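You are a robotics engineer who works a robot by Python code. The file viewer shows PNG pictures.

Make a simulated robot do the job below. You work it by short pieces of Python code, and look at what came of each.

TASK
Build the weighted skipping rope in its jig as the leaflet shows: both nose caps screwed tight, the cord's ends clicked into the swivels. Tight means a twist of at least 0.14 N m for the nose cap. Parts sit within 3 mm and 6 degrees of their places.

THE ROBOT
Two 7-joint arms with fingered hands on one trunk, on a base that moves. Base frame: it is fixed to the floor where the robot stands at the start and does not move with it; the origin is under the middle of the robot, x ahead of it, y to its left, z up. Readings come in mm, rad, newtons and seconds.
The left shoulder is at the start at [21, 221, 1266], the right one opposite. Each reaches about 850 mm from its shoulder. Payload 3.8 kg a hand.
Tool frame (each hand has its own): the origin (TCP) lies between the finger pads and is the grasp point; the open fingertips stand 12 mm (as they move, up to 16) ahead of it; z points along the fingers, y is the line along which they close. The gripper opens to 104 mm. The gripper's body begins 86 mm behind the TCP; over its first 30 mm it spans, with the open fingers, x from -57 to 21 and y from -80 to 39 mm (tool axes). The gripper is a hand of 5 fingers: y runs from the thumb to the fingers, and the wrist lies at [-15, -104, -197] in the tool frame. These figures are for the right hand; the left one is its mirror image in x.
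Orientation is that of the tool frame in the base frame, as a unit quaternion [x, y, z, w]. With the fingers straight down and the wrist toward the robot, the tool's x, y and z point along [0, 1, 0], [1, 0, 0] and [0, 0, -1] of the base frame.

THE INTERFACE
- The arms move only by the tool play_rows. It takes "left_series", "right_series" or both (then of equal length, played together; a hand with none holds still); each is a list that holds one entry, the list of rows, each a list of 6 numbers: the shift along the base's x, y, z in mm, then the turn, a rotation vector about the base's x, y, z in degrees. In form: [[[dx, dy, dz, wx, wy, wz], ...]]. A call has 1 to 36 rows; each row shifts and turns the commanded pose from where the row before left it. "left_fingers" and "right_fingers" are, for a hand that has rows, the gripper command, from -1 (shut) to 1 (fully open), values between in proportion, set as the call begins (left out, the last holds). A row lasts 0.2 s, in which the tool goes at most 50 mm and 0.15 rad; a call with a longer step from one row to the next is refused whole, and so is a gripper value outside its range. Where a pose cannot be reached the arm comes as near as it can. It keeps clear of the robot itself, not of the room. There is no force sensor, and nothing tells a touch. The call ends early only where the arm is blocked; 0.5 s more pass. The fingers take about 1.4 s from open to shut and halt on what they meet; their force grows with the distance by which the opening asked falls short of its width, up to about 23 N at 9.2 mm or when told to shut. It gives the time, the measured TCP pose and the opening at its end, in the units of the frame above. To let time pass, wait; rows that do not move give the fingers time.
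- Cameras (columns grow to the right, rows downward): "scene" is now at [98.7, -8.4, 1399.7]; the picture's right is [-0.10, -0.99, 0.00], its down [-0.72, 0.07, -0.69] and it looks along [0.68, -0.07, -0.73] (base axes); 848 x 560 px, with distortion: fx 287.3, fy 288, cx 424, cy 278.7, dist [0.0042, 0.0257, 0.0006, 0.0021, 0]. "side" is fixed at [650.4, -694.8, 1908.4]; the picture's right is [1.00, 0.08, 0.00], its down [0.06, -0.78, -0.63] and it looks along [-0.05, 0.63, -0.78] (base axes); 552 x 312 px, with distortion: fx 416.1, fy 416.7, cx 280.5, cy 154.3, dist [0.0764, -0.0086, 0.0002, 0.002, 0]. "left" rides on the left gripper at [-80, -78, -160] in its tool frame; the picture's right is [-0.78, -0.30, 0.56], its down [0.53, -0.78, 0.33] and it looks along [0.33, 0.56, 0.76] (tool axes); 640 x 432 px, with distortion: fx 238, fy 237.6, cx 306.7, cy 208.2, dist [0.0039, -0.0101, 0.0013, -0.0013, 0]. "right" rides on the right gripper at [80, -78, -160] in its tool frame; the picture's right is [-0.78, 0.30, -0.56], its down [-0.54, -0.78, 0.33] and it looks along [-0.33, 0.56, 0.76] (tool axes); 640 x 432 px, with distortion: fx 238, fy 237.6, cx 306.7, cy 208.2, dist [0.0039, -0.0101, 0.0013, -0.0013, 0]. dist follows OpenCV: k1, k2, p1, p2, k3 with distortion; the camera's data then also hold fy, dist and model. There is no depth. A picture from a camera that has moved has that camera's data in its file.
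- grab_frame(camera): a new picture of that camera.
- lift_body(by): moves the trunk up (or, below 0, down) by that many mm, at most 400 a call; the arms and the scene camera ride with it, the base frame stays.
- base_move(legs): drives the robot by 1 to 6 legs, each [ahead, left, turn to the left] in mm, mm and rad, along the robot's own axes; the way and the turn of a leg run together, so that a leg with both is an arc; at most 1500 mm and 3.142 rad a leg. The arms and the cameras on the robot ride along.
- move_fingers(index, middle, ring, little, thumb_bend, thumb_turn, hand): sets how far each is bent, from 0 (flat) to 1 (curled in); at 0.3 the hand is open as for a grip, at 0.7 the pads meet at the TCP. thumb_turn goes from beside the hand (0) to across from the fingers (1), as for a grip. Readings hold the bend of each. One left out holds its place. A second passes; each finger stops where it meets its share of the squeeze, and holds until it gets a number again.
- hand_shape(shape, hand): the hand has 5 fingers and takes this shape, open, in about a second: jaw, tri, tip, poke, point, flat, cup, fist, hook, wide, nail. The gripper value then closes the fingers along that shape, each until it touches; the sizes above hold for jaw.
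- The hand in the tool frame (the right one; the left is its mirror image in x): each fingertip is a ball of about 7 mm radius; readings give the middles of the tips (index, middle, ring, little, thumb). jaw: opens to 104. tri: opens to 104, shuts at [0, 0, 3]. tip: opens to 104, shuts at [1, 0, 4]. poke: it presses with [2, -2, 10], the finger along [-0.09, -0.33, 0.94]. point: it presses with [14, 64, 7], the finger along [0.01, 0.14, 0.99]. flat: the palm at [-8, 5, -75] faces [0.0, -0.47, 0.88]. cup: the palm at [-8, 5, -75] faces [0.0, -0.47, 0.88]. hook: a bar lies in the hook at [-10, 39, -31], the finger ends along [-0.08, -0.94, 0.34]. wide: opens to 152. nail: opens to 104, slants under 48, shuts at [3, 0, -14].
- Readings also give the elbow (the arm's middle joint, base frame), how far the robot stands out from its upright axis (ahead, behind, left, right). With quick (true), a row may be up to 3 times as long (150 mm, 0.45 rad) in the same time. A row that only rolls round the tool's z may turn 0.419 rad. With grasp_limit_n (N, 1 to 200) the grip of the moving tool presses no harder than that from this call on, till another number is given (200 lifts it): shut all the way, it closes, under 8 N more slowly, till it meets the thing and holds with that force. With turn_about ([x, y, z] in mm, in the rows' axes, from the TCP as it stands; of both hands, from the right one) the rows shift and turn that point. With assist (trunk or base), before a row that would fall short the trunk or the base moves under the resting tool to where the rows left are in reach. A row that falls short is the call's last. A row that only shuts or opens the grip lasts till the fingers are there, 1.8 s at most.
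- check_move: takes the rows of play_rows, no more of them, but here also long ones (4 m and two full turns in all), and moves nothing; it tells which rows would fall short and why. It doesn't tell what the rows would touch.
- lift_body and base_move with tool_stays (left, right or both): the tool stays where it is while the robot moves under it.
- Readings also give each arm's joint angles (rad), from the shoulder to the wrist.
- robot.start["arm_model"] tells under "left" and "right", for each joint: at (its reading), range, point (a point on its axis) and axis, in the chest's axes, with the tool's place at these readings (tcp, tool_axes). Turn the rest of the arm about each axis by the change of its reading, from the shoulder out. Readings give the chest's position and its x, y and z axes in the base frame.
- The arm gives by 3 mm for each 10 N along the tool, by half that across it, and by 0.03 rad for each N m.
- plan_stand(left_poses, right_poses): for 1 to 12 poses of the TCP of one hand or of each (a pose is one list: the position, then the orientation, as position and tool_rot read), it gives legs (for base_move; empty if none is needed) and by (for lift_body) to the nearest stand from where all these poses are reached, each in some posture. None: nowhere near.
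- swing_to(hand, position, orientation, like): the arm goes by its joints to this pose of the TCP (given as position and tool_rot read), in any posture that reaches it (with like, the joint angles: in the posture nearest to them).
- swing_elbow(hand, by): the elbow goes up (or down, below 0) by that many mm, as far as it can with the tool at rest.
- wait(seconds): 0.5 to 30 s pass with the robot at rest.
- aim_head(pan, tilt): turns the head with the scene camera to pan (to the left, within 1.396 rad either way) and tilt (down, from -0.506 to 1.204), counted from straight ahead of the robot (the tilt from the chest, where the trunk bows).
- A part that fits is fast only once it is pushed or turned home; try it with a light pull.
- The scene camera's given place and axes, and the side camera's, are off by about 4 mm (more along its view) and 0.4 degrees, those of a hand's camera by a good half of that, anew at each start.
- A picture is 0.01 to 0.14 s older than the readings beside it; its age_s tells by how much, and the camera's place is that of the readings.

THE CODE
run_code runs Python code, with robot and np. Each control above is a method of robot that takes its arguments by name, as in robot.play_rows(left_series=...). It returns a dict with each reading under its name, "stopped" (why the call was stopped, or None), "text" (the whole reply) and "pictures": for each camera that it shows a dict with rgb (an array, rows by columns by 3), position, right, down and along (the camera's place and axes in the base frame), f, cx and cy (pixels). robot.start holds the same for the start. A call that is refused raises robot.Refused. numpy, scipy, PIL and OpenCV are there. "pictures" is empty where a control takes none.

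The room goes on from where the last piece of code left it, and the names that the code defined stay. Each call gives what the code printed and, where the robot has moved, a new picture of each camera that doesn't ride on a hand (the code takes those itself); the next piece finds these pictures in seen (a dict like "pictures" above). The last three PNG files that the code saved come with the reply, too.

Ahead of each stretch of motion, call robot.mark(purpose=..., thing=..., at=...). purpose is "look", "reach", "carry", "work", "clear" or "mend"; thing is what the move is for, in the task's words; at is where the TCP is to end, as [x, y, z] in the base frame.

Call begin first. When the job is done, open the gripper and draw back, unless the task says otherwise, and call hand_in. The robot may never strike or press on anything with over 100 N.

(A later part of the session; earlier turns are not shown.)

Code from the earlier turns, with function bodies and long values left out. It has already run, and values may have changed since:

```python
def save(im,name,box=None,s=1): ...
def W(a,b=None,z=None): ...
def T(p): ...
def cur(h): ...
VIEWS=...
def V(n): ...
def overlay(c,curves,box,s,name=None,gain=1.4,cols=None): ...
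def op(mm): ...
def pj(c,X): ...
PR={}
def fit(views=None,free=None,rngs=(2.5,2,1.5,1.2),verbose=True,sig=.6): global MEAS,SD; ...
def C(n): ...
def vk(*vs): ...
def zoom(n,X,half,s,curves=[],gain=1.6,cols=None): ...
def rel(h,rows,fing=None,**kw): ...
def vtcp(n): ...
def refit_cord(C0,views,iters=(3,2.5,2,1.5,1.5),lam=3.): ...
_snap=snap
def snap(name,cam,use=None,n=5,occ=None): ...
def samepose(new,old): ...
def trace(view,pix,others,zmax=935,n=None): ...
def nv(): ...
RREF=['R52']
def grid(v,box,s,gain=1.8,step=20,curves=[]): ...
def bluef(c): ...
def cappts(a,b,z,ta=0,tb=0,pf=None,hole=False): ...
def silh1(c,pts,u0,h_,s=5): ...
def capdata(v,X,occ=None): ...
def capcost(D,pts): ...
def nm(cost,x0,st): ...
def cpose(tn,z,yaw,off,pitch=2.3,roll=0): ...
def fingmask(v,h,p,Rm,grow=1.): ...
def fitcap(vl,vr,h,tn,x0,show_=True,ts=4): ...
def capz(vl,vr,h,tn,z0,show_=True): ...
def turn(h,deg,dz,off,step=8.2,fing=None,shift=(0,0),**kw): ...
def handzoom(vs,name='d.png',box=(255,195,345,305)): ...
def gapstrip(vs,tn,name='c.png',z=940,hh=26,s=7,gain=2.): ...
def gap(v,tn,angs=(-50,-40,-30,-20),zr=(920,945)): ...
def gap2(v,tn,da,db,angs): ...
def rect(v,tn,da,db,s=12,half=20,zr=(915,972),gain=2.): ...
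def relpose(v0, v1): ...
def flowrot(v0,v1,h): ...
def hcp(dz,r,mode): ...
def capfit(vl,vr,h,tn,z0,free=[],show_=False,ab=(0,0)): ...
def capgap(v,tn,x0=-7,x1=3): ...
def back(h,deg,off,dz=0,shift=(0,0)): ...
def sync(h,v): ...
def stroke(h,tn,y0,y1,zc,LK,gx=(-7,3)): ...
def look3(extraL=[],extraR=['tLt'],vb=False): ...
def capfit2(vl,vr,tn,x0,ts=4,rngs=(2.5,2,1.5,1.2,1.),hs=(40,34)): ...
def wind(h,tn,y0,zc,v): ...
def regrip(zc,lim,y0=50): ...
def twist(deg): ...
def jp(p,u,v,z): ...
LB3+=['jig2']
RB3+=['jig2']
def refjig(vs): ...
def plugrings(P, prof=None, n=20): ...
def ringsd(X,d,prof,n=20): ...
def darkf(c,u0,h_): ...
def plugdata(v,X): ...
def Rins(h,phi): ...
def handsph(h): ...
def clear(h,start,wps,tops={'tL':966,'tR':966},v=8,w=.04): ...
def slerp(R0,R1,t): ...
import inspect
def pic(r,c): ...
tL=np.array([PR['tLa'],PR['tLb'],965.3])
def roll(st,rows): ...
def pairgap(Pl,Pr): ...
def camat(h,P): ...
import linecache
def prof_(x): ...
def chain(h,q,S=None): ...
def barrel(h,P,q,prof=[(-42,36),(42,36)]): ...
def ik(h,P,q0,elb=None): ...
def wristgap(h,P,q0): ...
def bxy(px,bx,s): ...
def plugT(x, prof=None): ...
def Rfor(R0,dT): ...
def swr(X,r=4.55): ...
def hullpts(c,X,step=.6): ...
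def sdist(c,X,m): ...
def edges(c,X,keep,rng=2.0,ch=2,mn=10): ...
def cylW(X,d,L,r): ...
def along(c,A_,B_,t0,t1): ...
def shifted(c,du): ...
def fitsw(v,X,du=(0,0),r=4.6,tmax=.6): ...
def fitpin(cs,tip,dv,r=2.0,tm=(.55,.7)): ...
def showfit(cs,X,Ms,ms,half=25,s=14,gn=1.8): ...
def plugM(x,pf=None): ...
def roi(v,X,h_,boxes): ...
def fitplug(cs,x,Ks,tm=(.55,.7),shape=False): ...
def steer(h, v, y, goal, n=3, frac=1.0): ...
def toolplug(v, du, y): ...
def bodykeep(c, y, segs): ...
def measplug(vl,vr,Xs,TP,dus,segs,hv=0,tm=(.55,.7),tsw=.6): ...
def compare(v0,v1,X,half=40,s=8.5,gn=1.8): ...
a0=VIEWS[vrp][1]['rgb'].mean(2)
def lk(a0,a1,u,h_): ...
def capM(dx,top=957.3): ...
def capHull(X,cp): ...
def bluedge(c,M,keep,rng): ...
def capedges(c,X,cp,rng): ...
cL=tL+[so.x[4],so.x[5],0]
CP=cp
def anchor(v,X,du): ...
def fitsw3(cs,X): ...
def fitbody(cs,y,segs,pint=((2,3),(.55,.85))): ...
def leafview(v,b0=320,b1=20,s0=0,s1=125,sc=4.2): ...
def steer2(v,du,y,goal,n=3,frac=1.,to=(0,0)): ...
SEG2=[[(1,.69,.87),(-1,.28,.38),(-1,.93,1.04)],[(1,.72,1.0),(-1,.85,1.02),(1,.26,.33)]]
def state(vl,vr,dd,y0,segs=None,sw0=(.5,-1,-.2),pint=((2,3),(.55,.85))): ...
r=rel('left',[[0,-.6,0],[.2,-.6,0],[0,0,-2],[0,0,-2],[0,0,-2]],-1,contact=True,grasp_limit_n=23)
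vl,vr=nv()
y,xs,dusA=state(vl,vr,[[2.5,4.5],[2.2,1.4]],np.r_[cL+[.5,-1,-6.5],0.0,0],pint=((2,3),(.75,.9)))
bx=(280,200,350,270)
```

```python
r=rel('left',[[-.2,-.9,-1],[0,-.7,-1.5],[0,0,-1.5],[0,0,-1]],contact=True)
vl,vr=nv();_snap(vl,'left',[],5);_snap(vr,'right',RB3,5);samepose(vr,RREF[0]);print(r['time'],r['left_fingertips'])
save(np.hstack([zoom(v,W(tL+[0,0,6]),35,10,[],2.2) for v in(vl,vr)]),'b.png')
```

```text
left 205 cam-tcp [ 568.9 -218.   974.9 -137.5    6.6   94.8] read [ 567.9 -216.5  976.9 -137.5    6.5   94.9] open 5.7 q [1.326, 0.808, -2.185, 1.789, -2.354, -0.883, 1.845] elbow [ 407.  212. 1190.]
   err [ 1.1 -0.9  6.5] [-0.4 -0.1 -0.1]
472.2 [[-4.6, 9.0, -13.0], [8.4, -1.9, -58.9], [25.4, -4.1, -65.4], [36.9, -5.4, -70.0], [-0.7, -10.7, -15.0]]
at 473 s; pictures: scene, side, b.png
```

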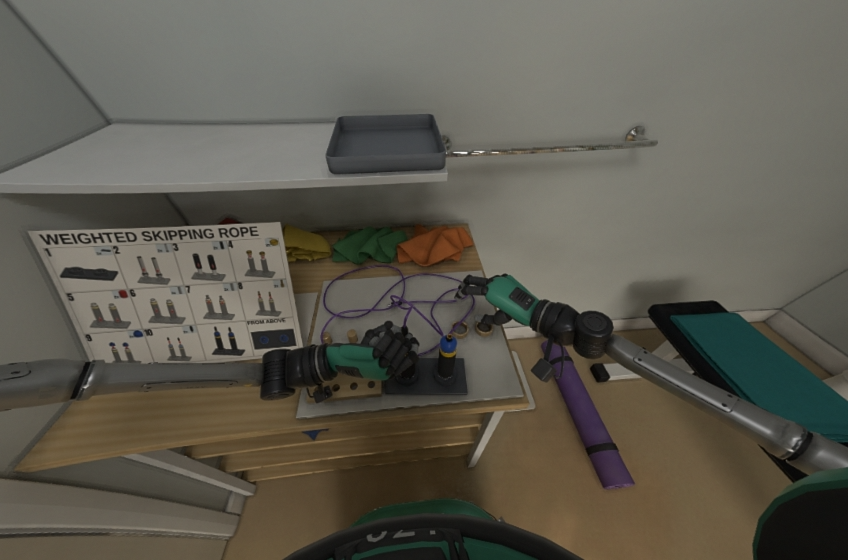

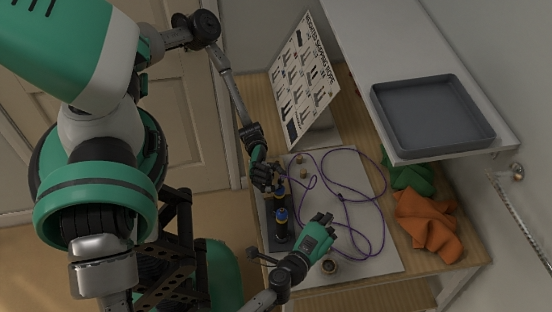

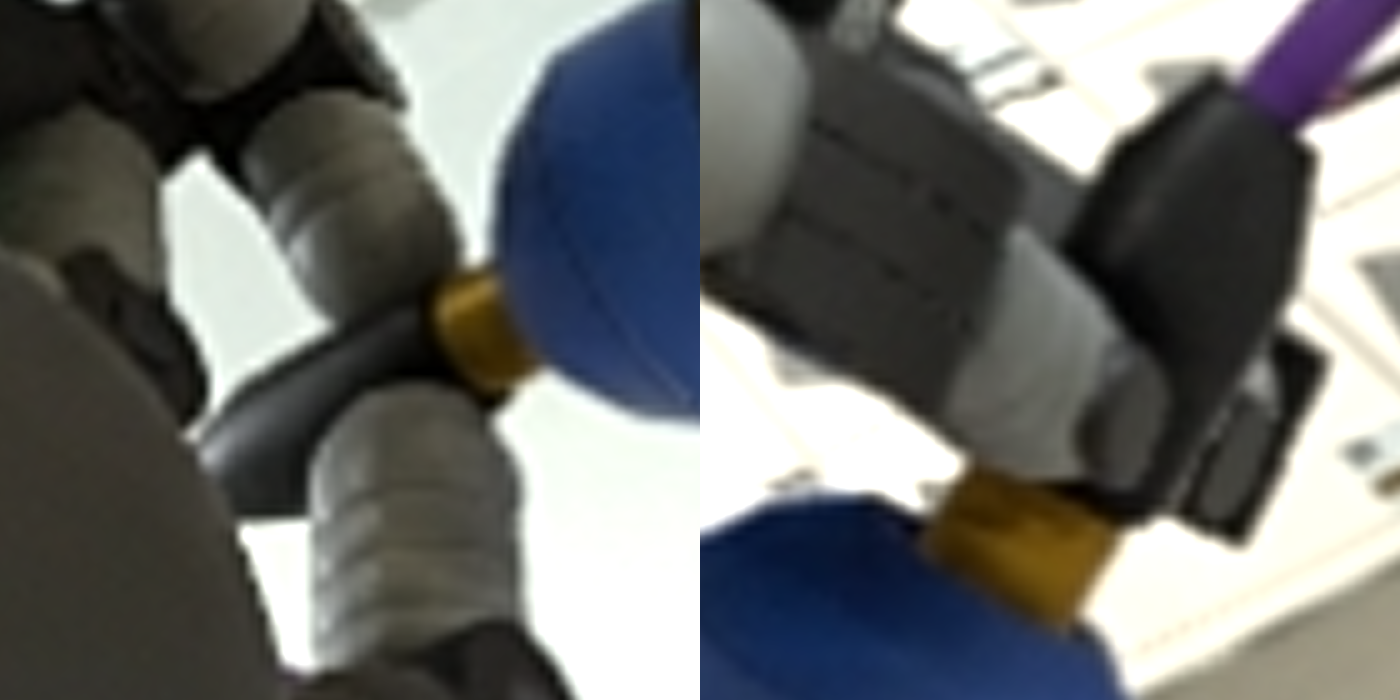

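```python
SEG3=[[(1,.69,.87),(-1,.3,.38),(-1,.93,1.04)],[(1,.76,1.0),(-1,.85,1.02),(1,.26,.33)]]
A_=[anchor(v,cL,du) for v,du in zip((vl,vr),[[3,3],[2.2,1.8]])];cs=[a_[0] for a_ in A_];dusA=[a_[1] for a_ in A_]
y,ms=fitbody(cs,np.r_[cL+[.4,-1.6,-10.5],-.03,0],SEG3,((2,3),(2,3)))
save(showfit(cs,cL+[0,0,10],list(plugM(y)[1:2])+[cylW(W(cL+[.45,-1.55,-.85]),[0,0,1],7,4.6)],ms,38,9,2.4),'a.png')
print(toolplug(vl,dusA[0],y))
```

```text
L191 anchor [4.71 0.98] 0.31 119
R191 anchor [2.54 2.14] 0.29 114
tip [ 0.08 -1.68 -9.44] face [ 0.32 -1.57  0.55] lean [-1.3 -0.6] 0.2
(array([-19.73678941,  -3.30258128, -14.54748518]), array([-0.99168711, -0.09056639, -0.09140245]))
at 473 s; pictures: a.png
```

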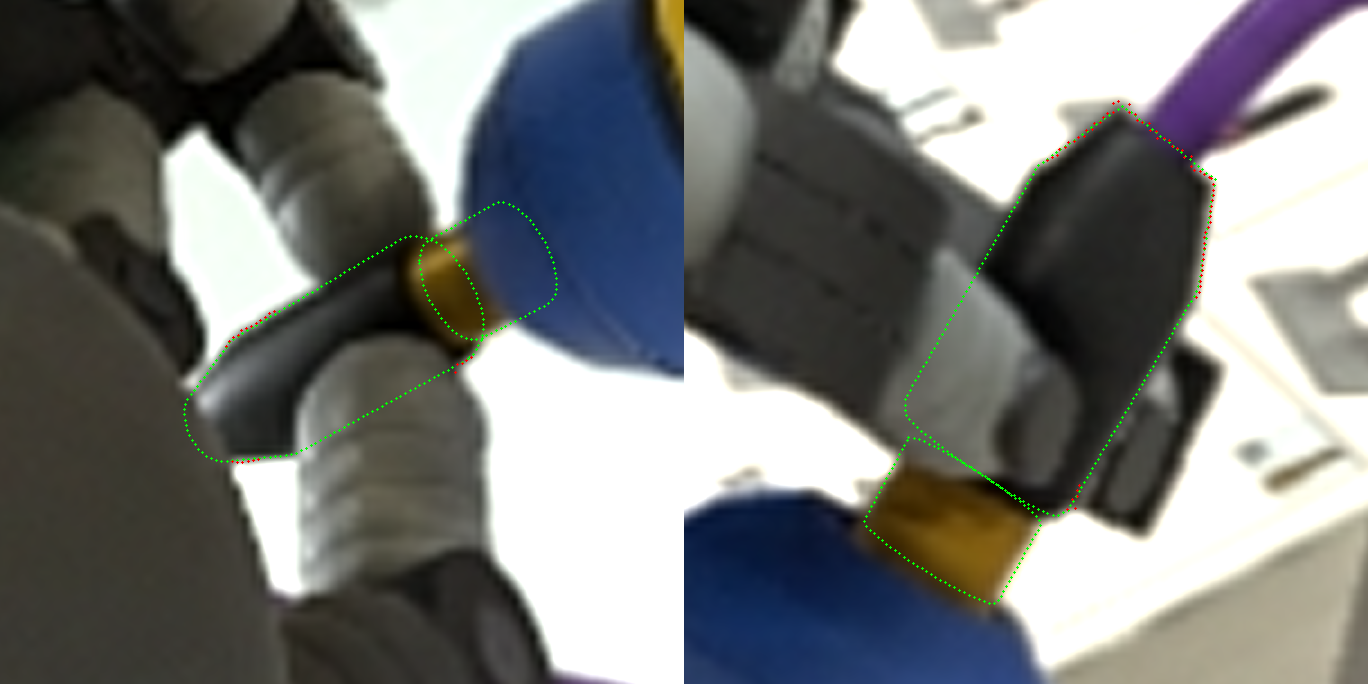

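```python
r=rel('left',[[0,0,-1.3],[0,0,-1.2]],contact=True)
vl,vr=nv();_snap(vl,'left',[],5);_snap(vr,'right',RB3,5);samepose(vr,RREF[0]);print(r['time'],r['left_fingertips'])
A_=[anchor(v,cL,du) for v,du in zip((vl,vr),dusA)];cs=[a_[0] for a_ in A_];dusA=[a_[1] for a_ in A_]
y,ms=fitbody(cs,y+[0,0,-.8,0,0],SEG3,((2,3),(2,3)))
save(showfit(cs,cL+[0,0,10],list(plugM(y)[1:2]),ms,38,9,2.4),'a.png')
print(toolplug(vl,dusA[0],y))
```

```text
left 206 cam-tcp [ 568.5 -217.1  973.3 -137.6    6.6   94.8] read [ 568.  -216.2  974.3 -137.6    6.6   94.7] open 5.6 q [1.323, 0.806, -2.185, 1.784, -2.354, -0.887, 1.845] elbow [ 410.  215. 1186.]
   err [0.8 0.  7.5] [-0.3 -0.1 -0.2]
473.5 [[-4.6, 9.0, -13.0], [8.4, -1.9, -58.9], [25.4, -4.1, -65.4], [36.9, -5.4, -70.0], [0.9, -9.6, -15.6]]
L192 anchor [3.64 2.14] 0.21 116
R192 anchor [1.86 2.25] 0.31 115
tip [-0.09 -1.8  -9.6 ] face [-0.17 -1.94  0.4 ] lean [0.4 0.8] 0.19
(array([-17.6261442 ,  -3.01827103, -13.61430737]), array([-0.98777026, -0.12890122, -0.08771769]))
at 474 s; pictures: scene, side, a.png
```

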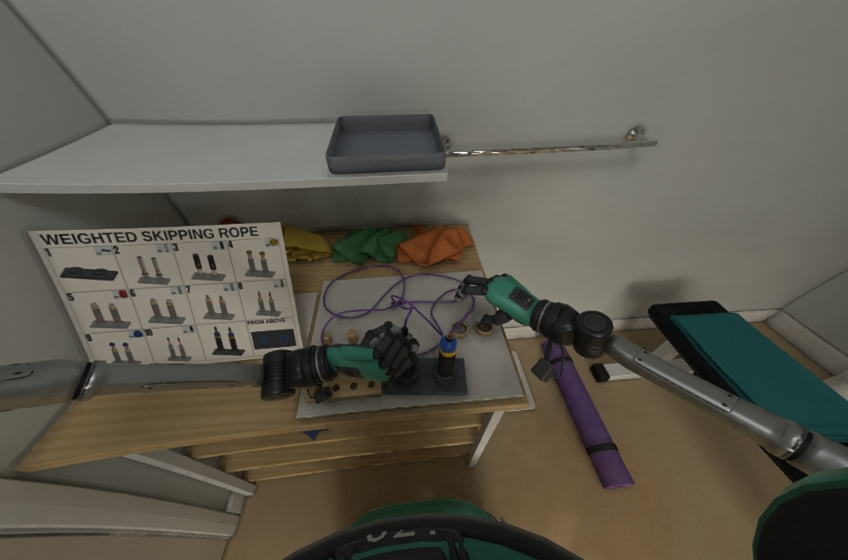

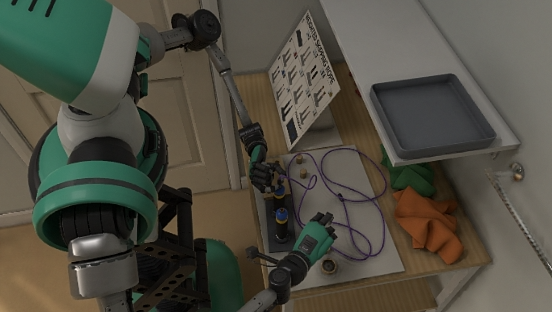

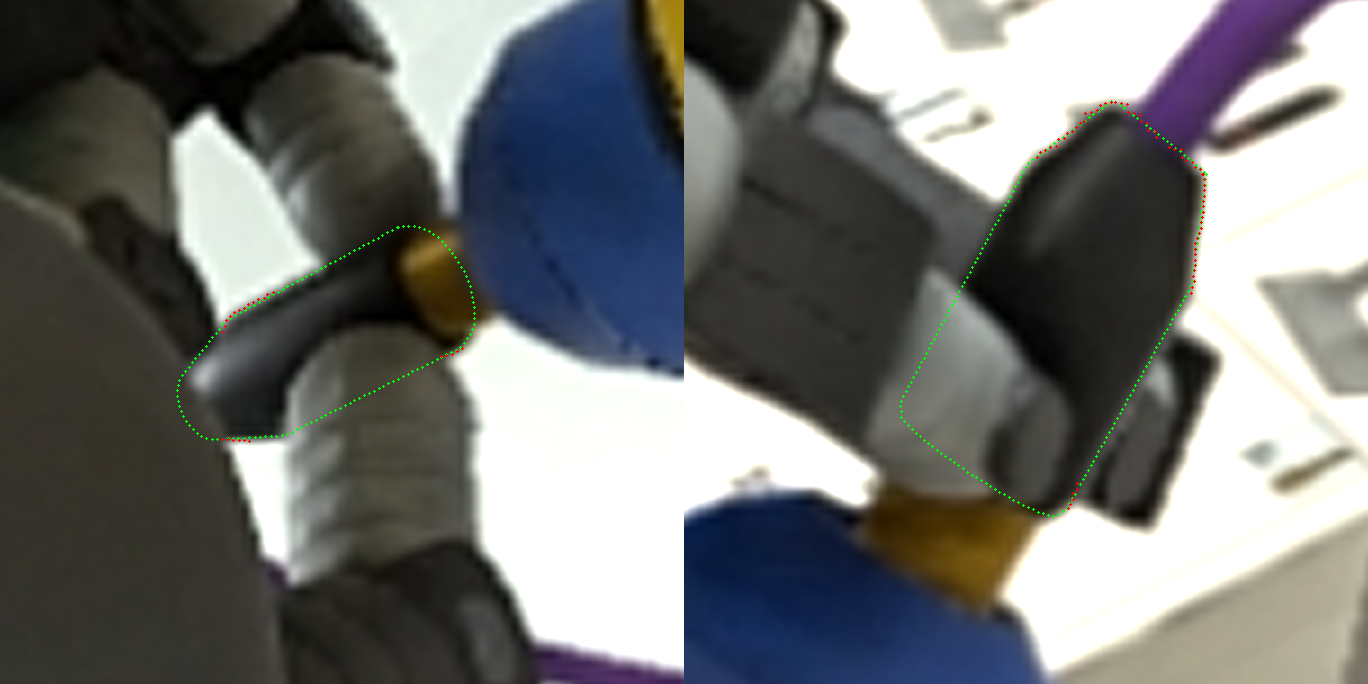

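```python
robot.mark(purpose='work',thing="cord's end",at=(vtcp(vl)[0]+[0,0,5]).round(1).tolist())
vlp,vrp=vl,vr
r=rel('left',[[0,.3,3.5],[0,.3,3.5],[0,0,3],[0,0,2.5]],-1,contact=True,grasp_limit_n=14)
vl,vr=nv();_snap(vl,'left',[],5);_snap(vr,'right',RB3,5);print(r['time'],r['left_fingertips'])
save(np.hstack([overlay(C(v),[],(10,0,210,260),3.3,None,2) for v in('R186',vr)]),'a.png')
save(np.hstack([zoom(v,W(tL+[0,0,8]),35,10,[],2.2) for v in(vl,vr)]),'b.png')
a1=VIEWS[vr][1]['rgb'].mean(2)
for nme,X,h_ in(('ring',tL+[0,0,-36],20),('right cap',[PR['tRa'],PR['tRb'],945],28),('leaflet',None,20)):
    u=pj(C(vr),W(X)[None])[0].round().astype(int) if X is not None else np.array([215,45]);print(nme,lk(a0,a1,u,h_))
```

```text
left 207 cam-tcp [ 569.1 -216.2  976.8 -137.2    6.5   94.3] read [ 567.7 -214.8  976.5 -137.3    6.6   94.2] open 5.7 q [1.337, 0.824, -2.189, 1.808, -2.353, -0.867, 1.848] elbow [ 405.  216. 1192.]
   err [ 1.3  0.3 -1.5] [0.1 0.2 0.1]
474.5 [[-1.9, 9.0, -12.5], [8.4, -1.9, -58.9], [25.4, -4.1, -65.4], [36.9, -5.4, -70.0], [-1.9, -11.0, -15.5]]
ring [-0.68  0.93]
right cap [-0.72  0.86]
leaflet [-1.8  -1.35]
at 475 s; pictures: scene, side, a.png, b.png
```

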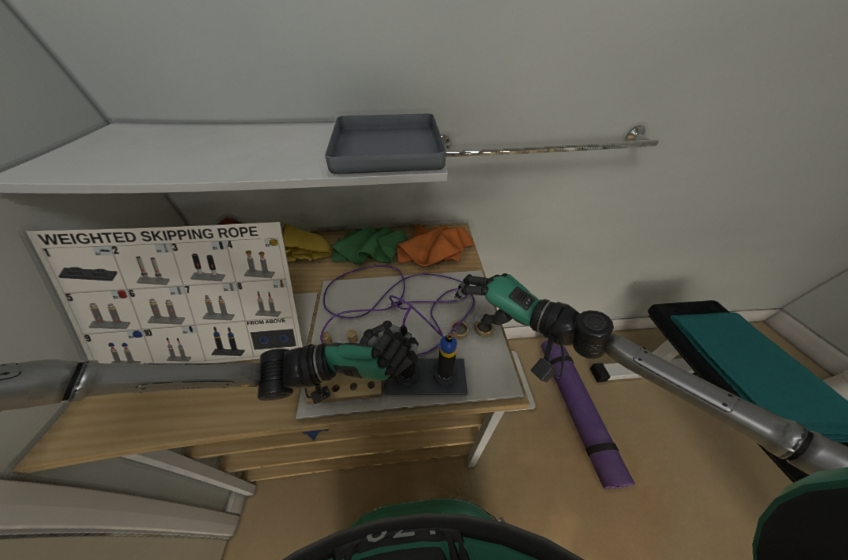

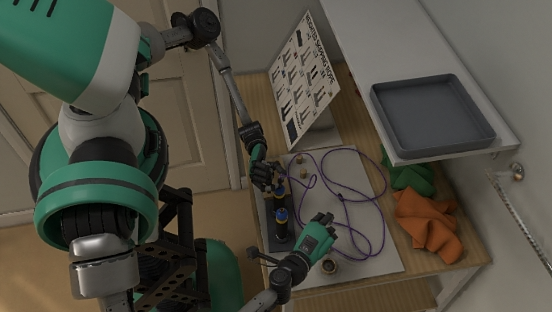

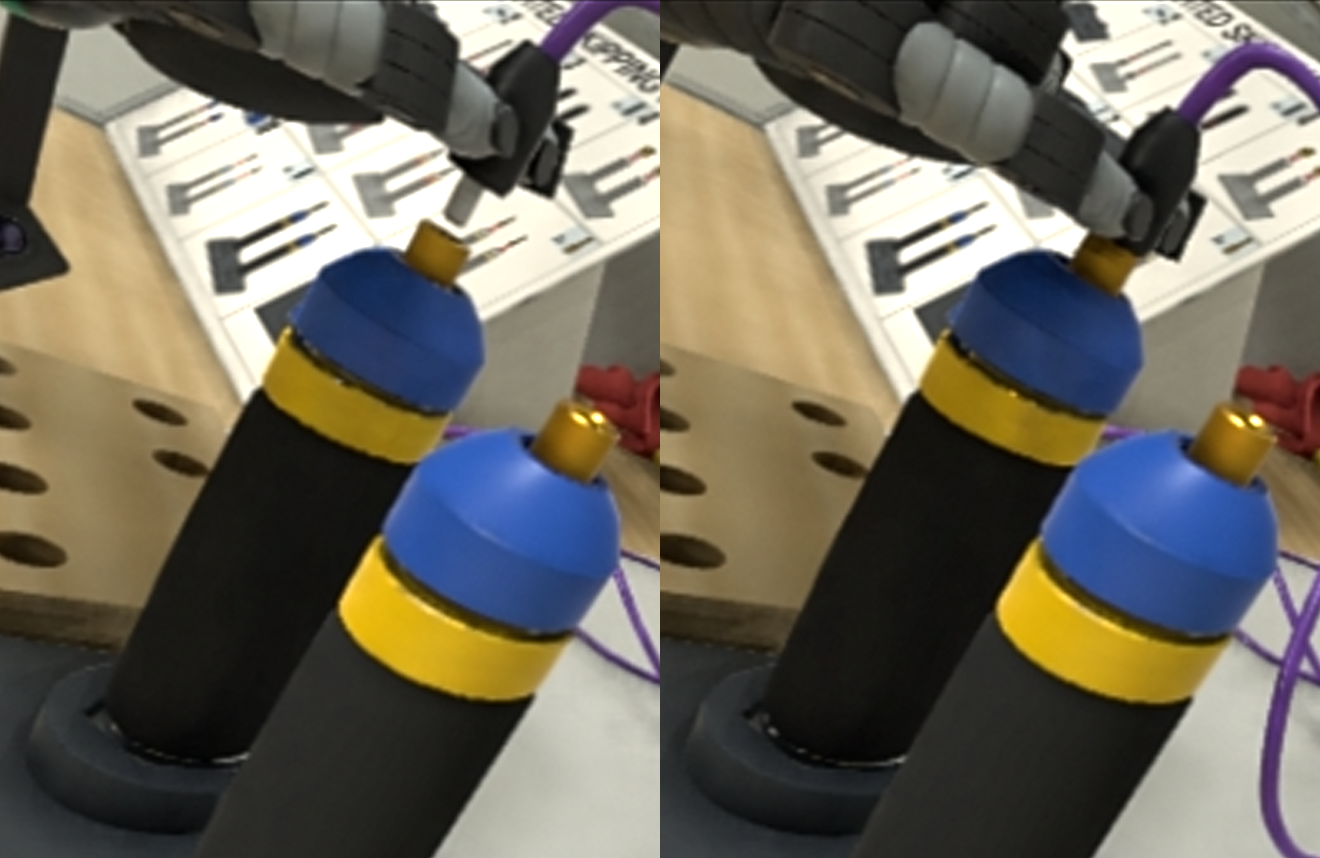

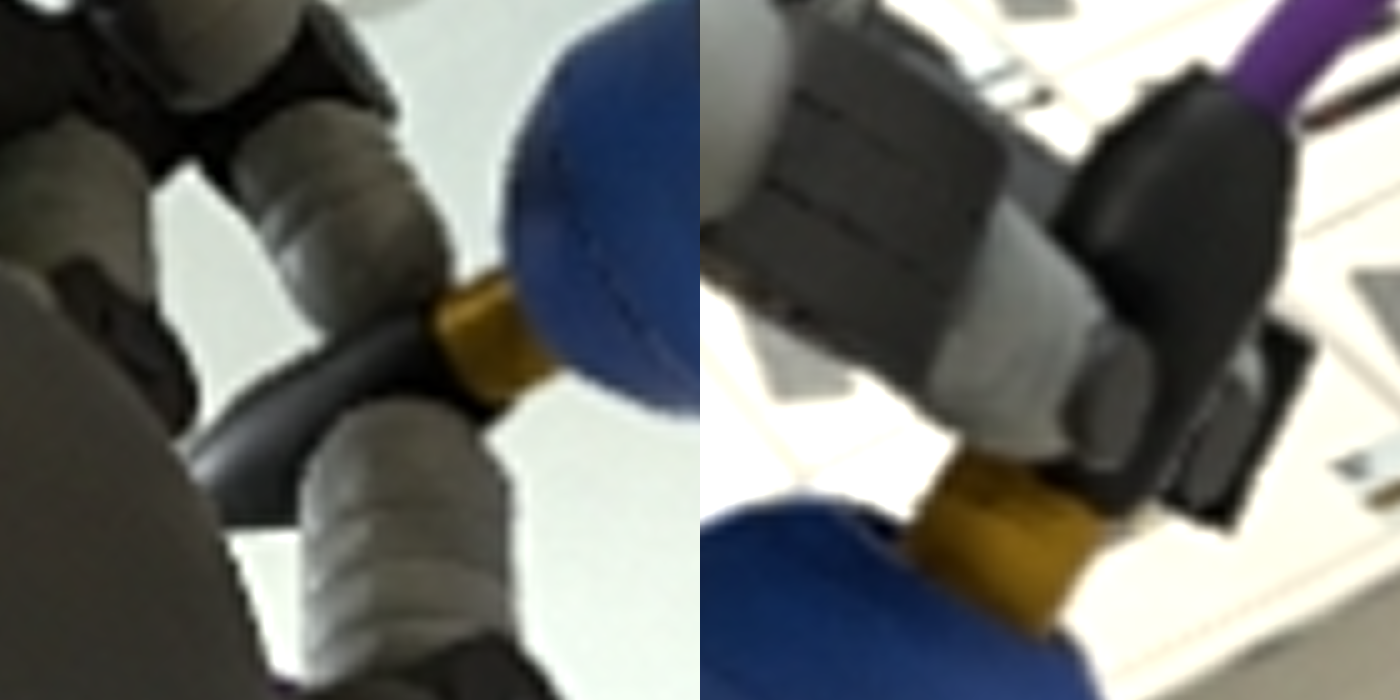

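```python
vlp,vrp=vl,vr
r=rel('left',[[0,0,2],[0,0,2]],contact=True)
vl,vr=nv();_snap(vl,'left',[],5);_snap(vr,'right',RB3,5);print(r['time'],r['left_fingertips'])
save(np.hstack([overlay(C(v),[],(10,0,210,260),3.3,None,2) for v in(vrp,vr)]),'a.png')
save(np.hstack([zoom(v,W(tL+[0,0,8]),35,10,[],2.2) for v in(vl,vr)]),'b.png')
a0=VIEWS[vrp][1]['rgb'].mean(2);a1=VIEWS[vr][1]['rgb'].mean(2)
for nme,u,h_ in(('left cap',(125,100),22),('plug',(165,42),14),('right cap',(160,165),24),('leaflet',(215,55),14)): print(nme,lk(a0,a1,np.array(u),h_))
```

```text
left 208 cam-tcp [ 568.1 -216.4  981.2 -137.3    6.4   94.3] read [ 567.6 -214.7  981.8 -137.2    6.5   94.3] open 5.5 q [1.344, 0.829, -2.187, 1.819, -2.353, -0.862, 1.85] elbow [ 404.  216. 1195.]
   err [ 0.3  0.1 -1.1] [ 0.1  0.1 -0. ]
475.5 [[-1.9, 9.0, -12.5], [8.4, -1.9, -58.9], [25.4, -4.1, -65.4], [36.9, -5.4, -70.0], [0.2, -11.0, -15.5]]
left cap [ 2.19 -2.95]
plug [ 2.59 -4.22]
right cap [ 0.24 -0.2 ]
leaflet [ 3.81 -2.04]
at 476 s; pictures: scene, side, a.png, b.png
```

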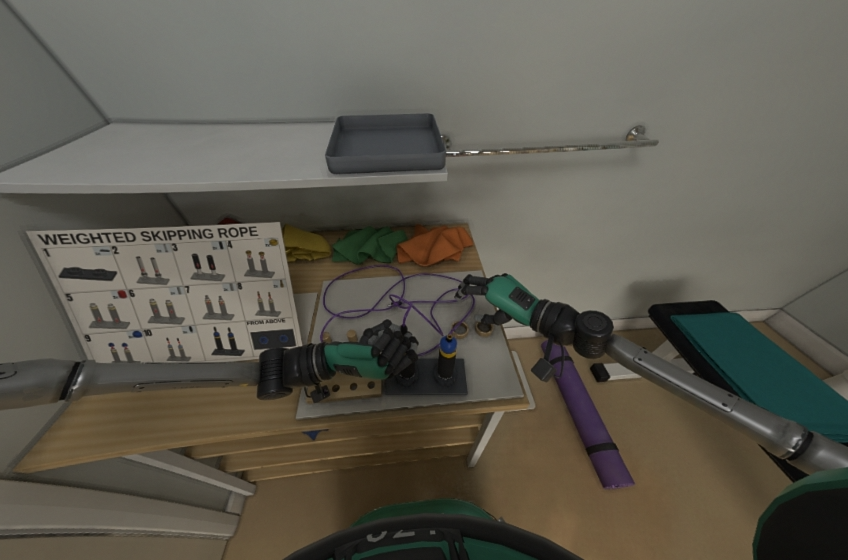

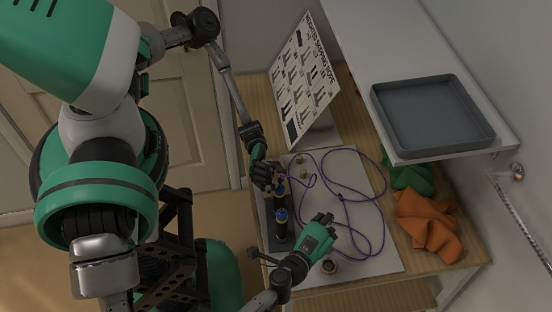

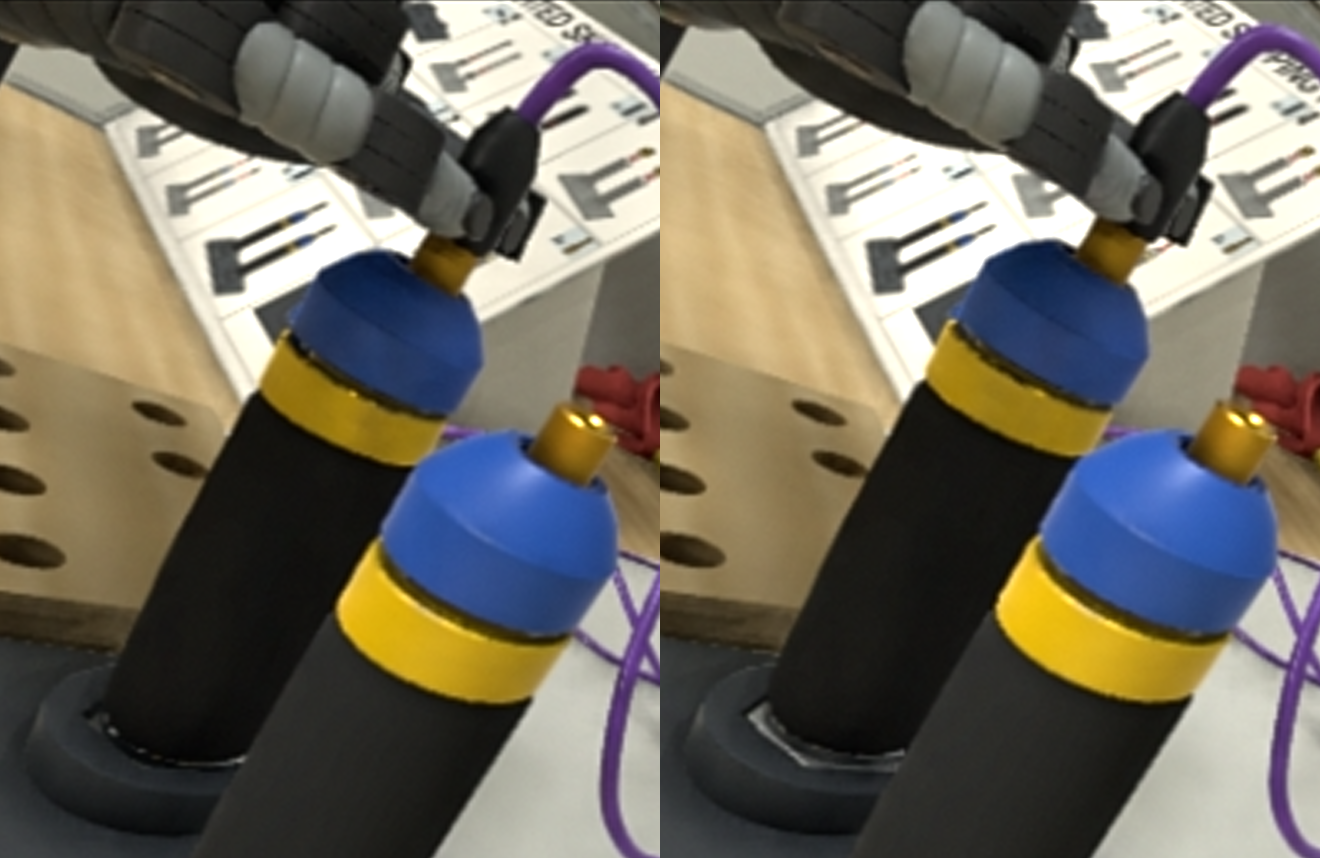

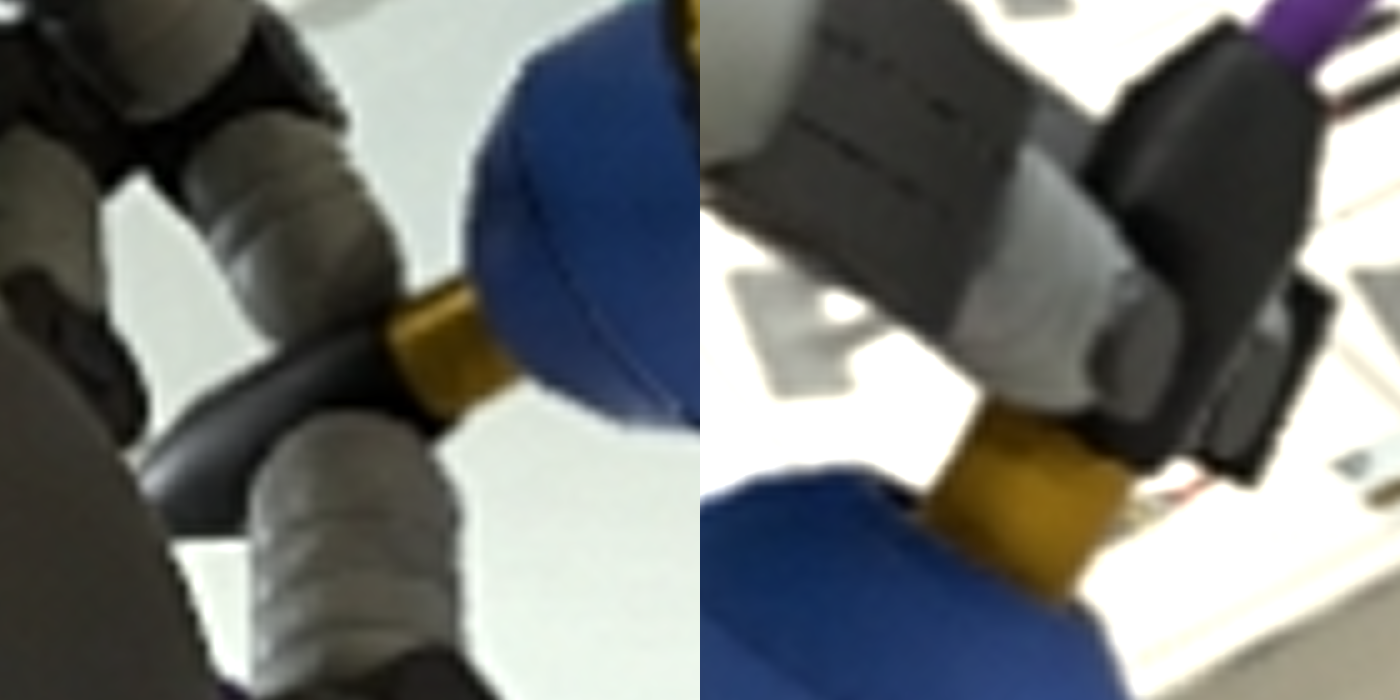

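```python
robot.mark(purpose='work',thing="cord's end",at=(vtcp(vl)[0]+[0,0,-6]).round(1).tolist())
r=rel('left',[[0,.2,-2],[0,.3,-2],[0,.2,-2]],contact=True)
p,Rm=cur('left');zt=T(Rm[:,2]);zt[2]=0;zt/=np.linalg.norm(zt)
robot.mark(purpose='clear',thing="cord's end",at=(p+W(-zt*60+[0,0,14])).round(1).tolist())
rows=[[0,0,0],[0,0,0],(-zt*6+[0,0,2]).tolist(),(-zt*14+[0,0,4]).tolist(),(-zt*22+[0,0,5]).tolist(),(-zt*18+[0,0,3]).tolist()]
r=rel('left',rows,op(34),contact=True)
vl,vr=nv();snap(vl,'left',LB3);snap(vr,'right',RB3);snap('Sx','side');snap('Hx','scene');print(r['time'])
save(overlay(C('Hx'),[],(310,255,500,405),6,None,1.8),'a.png')
save(C(vl),'b.png',s=2);save(C(vr),'c.png',s=2)
```

```text
left 209 cam-tcp [ 568.9 -215.4  974.8 -137.3    6.5   94.4] read [ 567.  -214.4  976.6 -137.3    6.5   94.4] open 5.3 q [1.333, 0.82, -2.189, 1.801, -2.354, -0.876, 1.847] elbow [ 406.  217. 1191.]
   err [ 1.2  0.4 -1.6] [ 0.   0.2 -0. ]
left 210 cam-tcp [ 527.6 -170.4  989.6 -137.3    6.5   94.3] read [ 526.4 -170.5  990.9 -137.3    6.5   94.4] open 33.6 q [1.395, 1.018, -2.281, 1.97, -2.452, -0.89, 1.845] elbow [ 367.  255. 1212.]
   err [ 0.9  1.7 -0.7] [0.  0.2 0. ]
479.4
at 479 s; pictures: scene, side, a.png, b.png, c.png
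```

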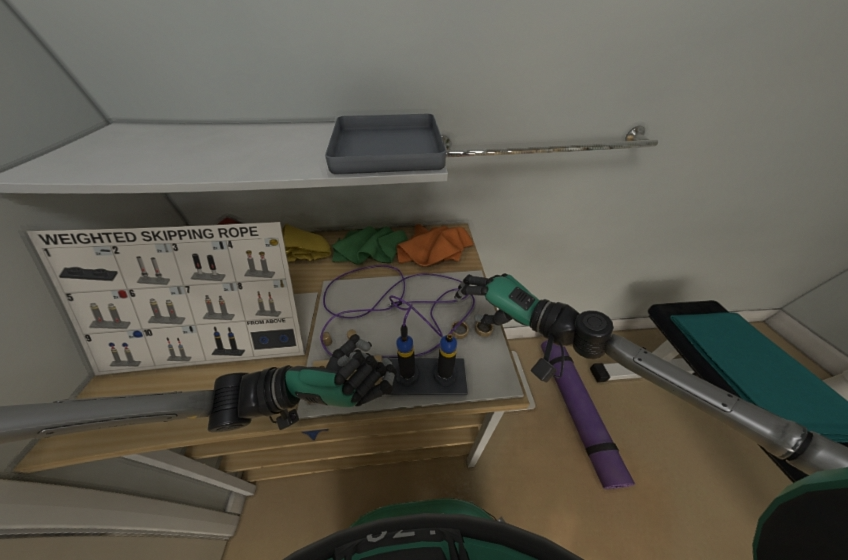

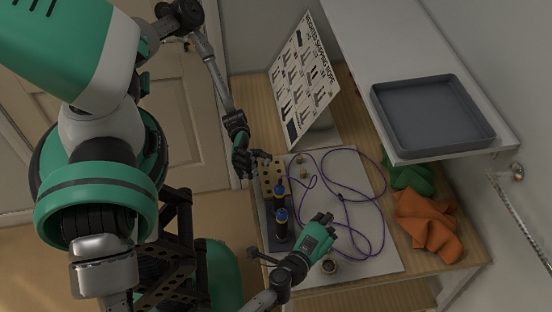

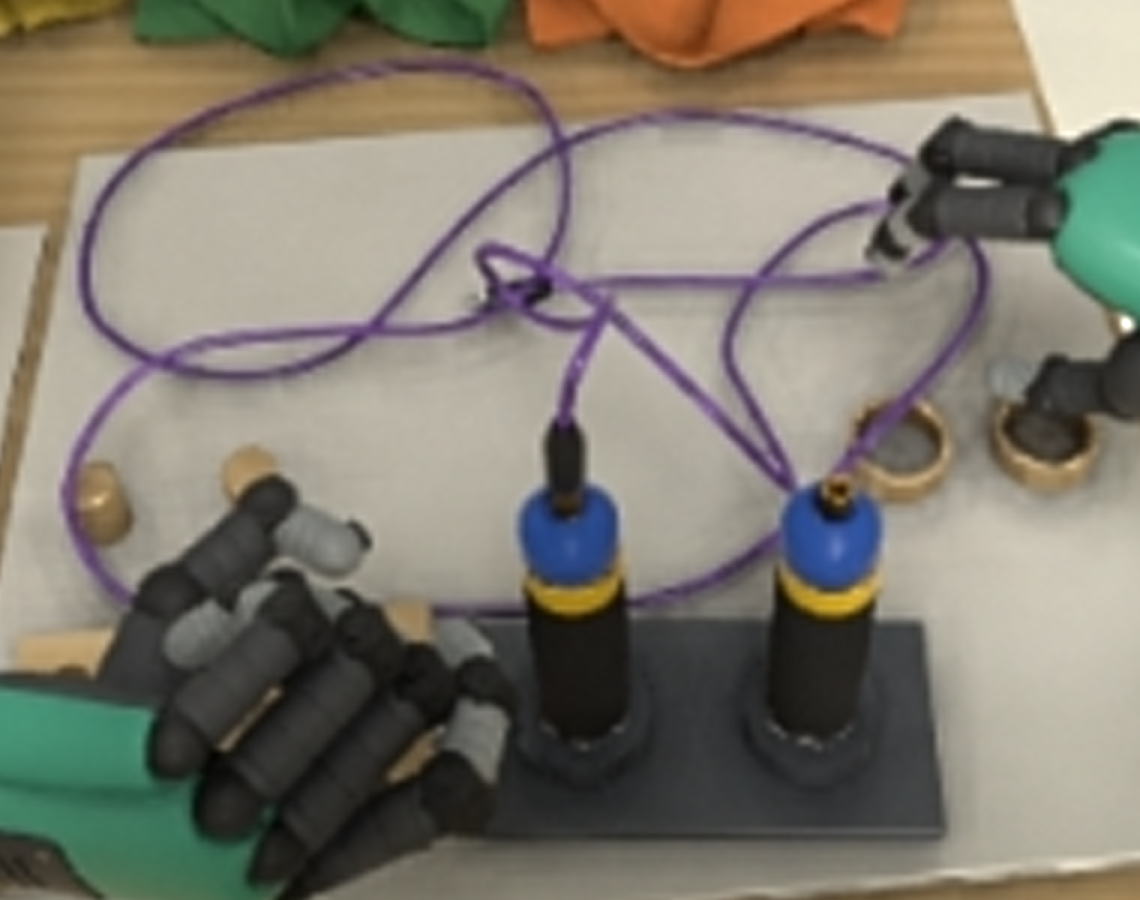

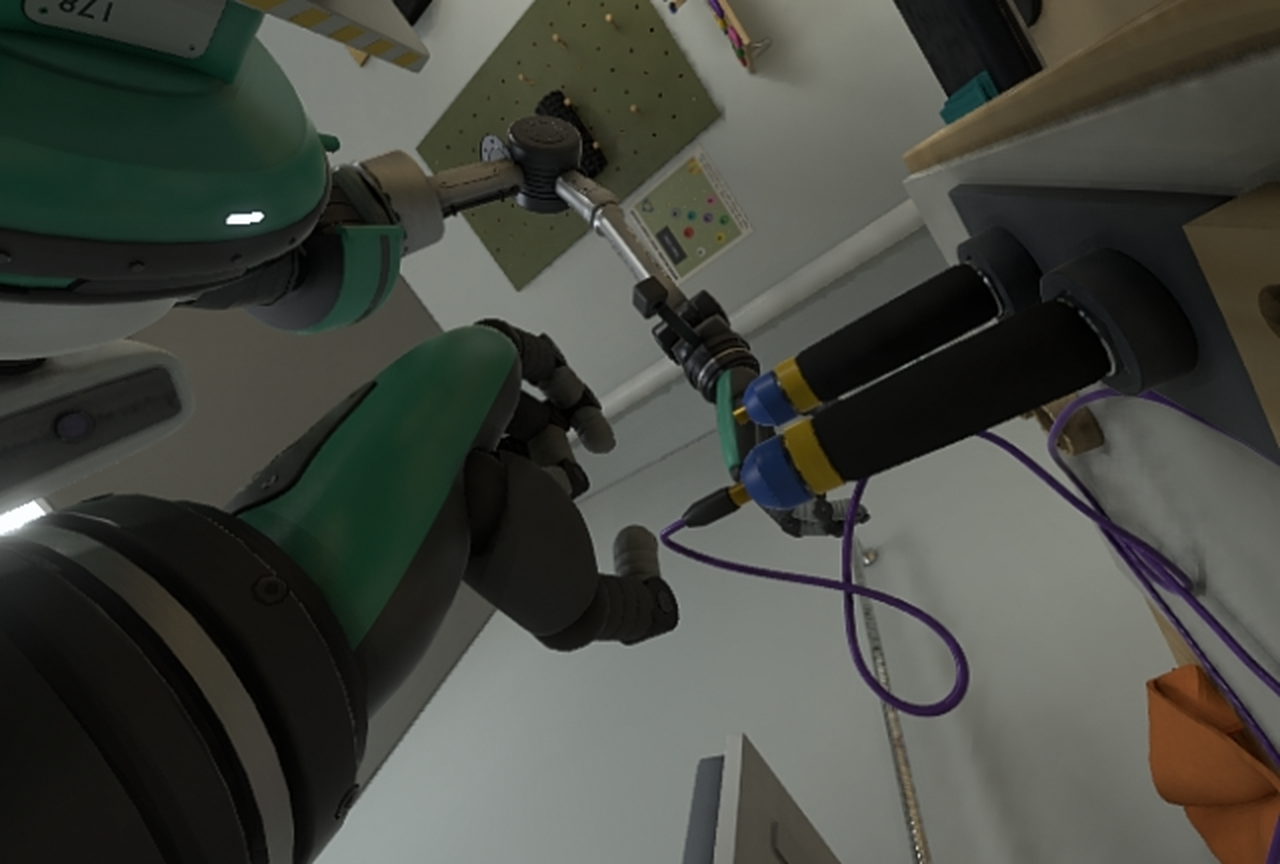

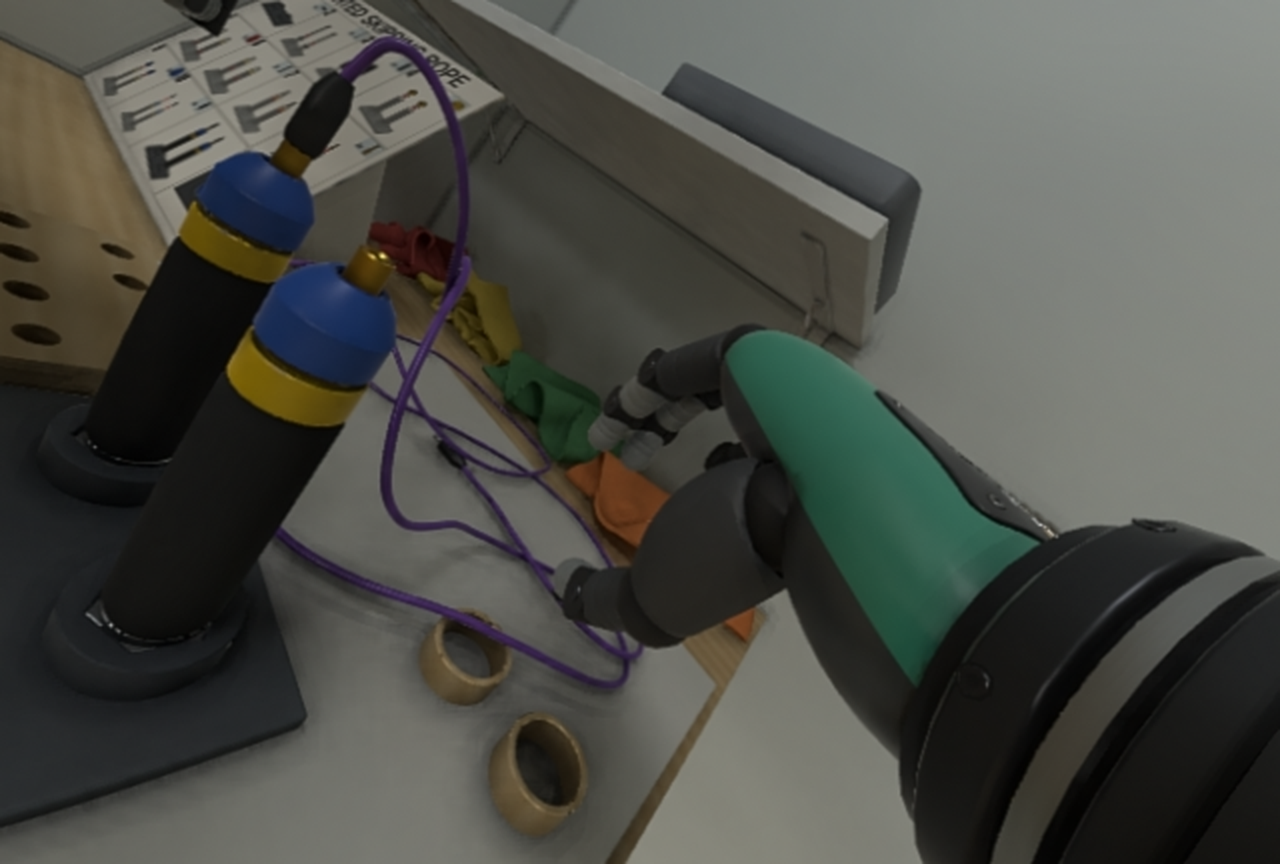

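```python
fit([vl,vr],free=vk(vl,vr),rngs=(3,2,1.5,1.2));RREF[0]=vr
A_=[anchor(v,cL,du) for v,du in zip((vl,vr),[[0,0],[0,0]])];cs=[a_[0] for a_ in A_]
y,ms=fitbody(cs,np.r_[cL+[1.2,-1.2,-9.5],-.06,0.03],[[(1,.3,1.0),(-1,.3,1.0)],[(1,.3,1.0),(-1,.3,1.0)]],((2,3),(2,3)))
save(showfit(cs,cL+[0,0,10],list(plugM(y)[1:2])+[capHull(cL,CP)],ms,38,9,2.0),'a.png')
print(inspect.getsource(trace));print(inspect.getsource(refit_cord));print([n for n in VIEWS if n[0] in 'SDH'][-8:])
save(grid('Sx',(255,135,400,275),8,1.6,10),'b.png')
```

```text
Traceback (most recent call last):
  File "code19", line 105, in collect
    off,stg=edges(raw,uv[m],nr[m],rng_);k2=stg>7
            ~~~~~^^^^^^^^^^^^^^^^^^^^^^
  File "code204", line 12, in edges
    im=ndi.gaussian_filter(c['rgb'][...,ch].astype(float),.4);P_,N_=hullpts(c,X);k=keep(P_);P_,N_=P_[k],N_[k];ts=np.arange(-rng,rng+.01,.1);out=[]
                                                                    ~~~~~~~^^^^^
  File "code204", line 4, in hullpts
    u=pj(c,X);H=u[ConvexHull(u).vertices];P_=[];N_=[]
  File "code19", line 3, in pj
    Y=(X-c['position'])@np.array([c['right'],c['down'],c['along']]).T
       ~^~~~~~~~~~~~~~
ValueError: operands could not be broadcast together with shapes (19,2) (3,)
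at 479 s; pictures: none, as the robot has not moved
```

```python
import ast
defs={}
for k in sorted([k for k in linecache.cache if k.startswith('code') and k[4:].isdigit()],key=lambda k:int(k[4:])):
    try: tr_=ast.parse(''.join(linecache.cache[k][2]))
    except Exception: continue
    for nd in tr_.body:
        if isinstance(nd,ast.FunctionDef): defs.setdefault(nd.name,[]).append((int(k[4:]),nd))
print({n:[i for i,_ in v] for n,v in defs.items() if v[-1][0]>=174 and v[0][0]<174})
hedges=edges
old=[nd for i,nd in defs['edges'] if i<174][-1];exec(compile(ast.Module([old],[]),'restored','exec'));edges0=edges
def edges(c,*a,**k): return hedges(c,*a,**k) if isinstance(c,dict) and callable(a[1]) else edges0(c,*a,**k)
fit([vl,vr],free=vk(vl,vr),rngs=(3,2,1.5,1.2));RREF[0]=vr
A_=[anchor(v,cL,du) for v,du in zip((vl,vr),[[0,0],[0,0]])];cs=[a_[0] for a_ in A_]
y,ms=fitbody(cs,np.r_[cL+[1.2,-1.2,-9.5],-.06,0.03],[[(1,.3,1.0),(-1,.3,1.0)],[(1,.3,1.0),(-1,.3,1.0)]],((2,3),(2,3)))
save(showfit(cs,cL+[0,0,10],list(plugM(y)[1:2])+[capHull(cL,CP)],ms,38,9,2.0),'a.png')
print([n for n in VIEWS if n[0] in 'SDH'][-8:])
save(grid('Sx',(255,135,400,275),8,1.6,10),'b.png')
```

```text
{'edges': [19, 204, 229], 'fitsw': [102, 204]}
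L195 72 mad 0.2 [-0.6   0.07  1.19 -0.14 -0.08 -0.  ]
R195 167 mad 0.26 [ 0.14  0.34 -0.85  0.05  0.03 -0.02]

L195 anchor [3.85 1.05] 0.45 67
R195 anchor [ 0.9  -0.31] 0.28 119
tip [ 0.55 -0.98 -8.9 ] face [ 1.2  -1.17  1.07] lean [-3.7  1.1] 0.34
['D87', 'S115', 'D115', 'S116', 'S168', 'D168', 'Sx', 'Hx']
at 479 s; pictures: a.png, b.png
```

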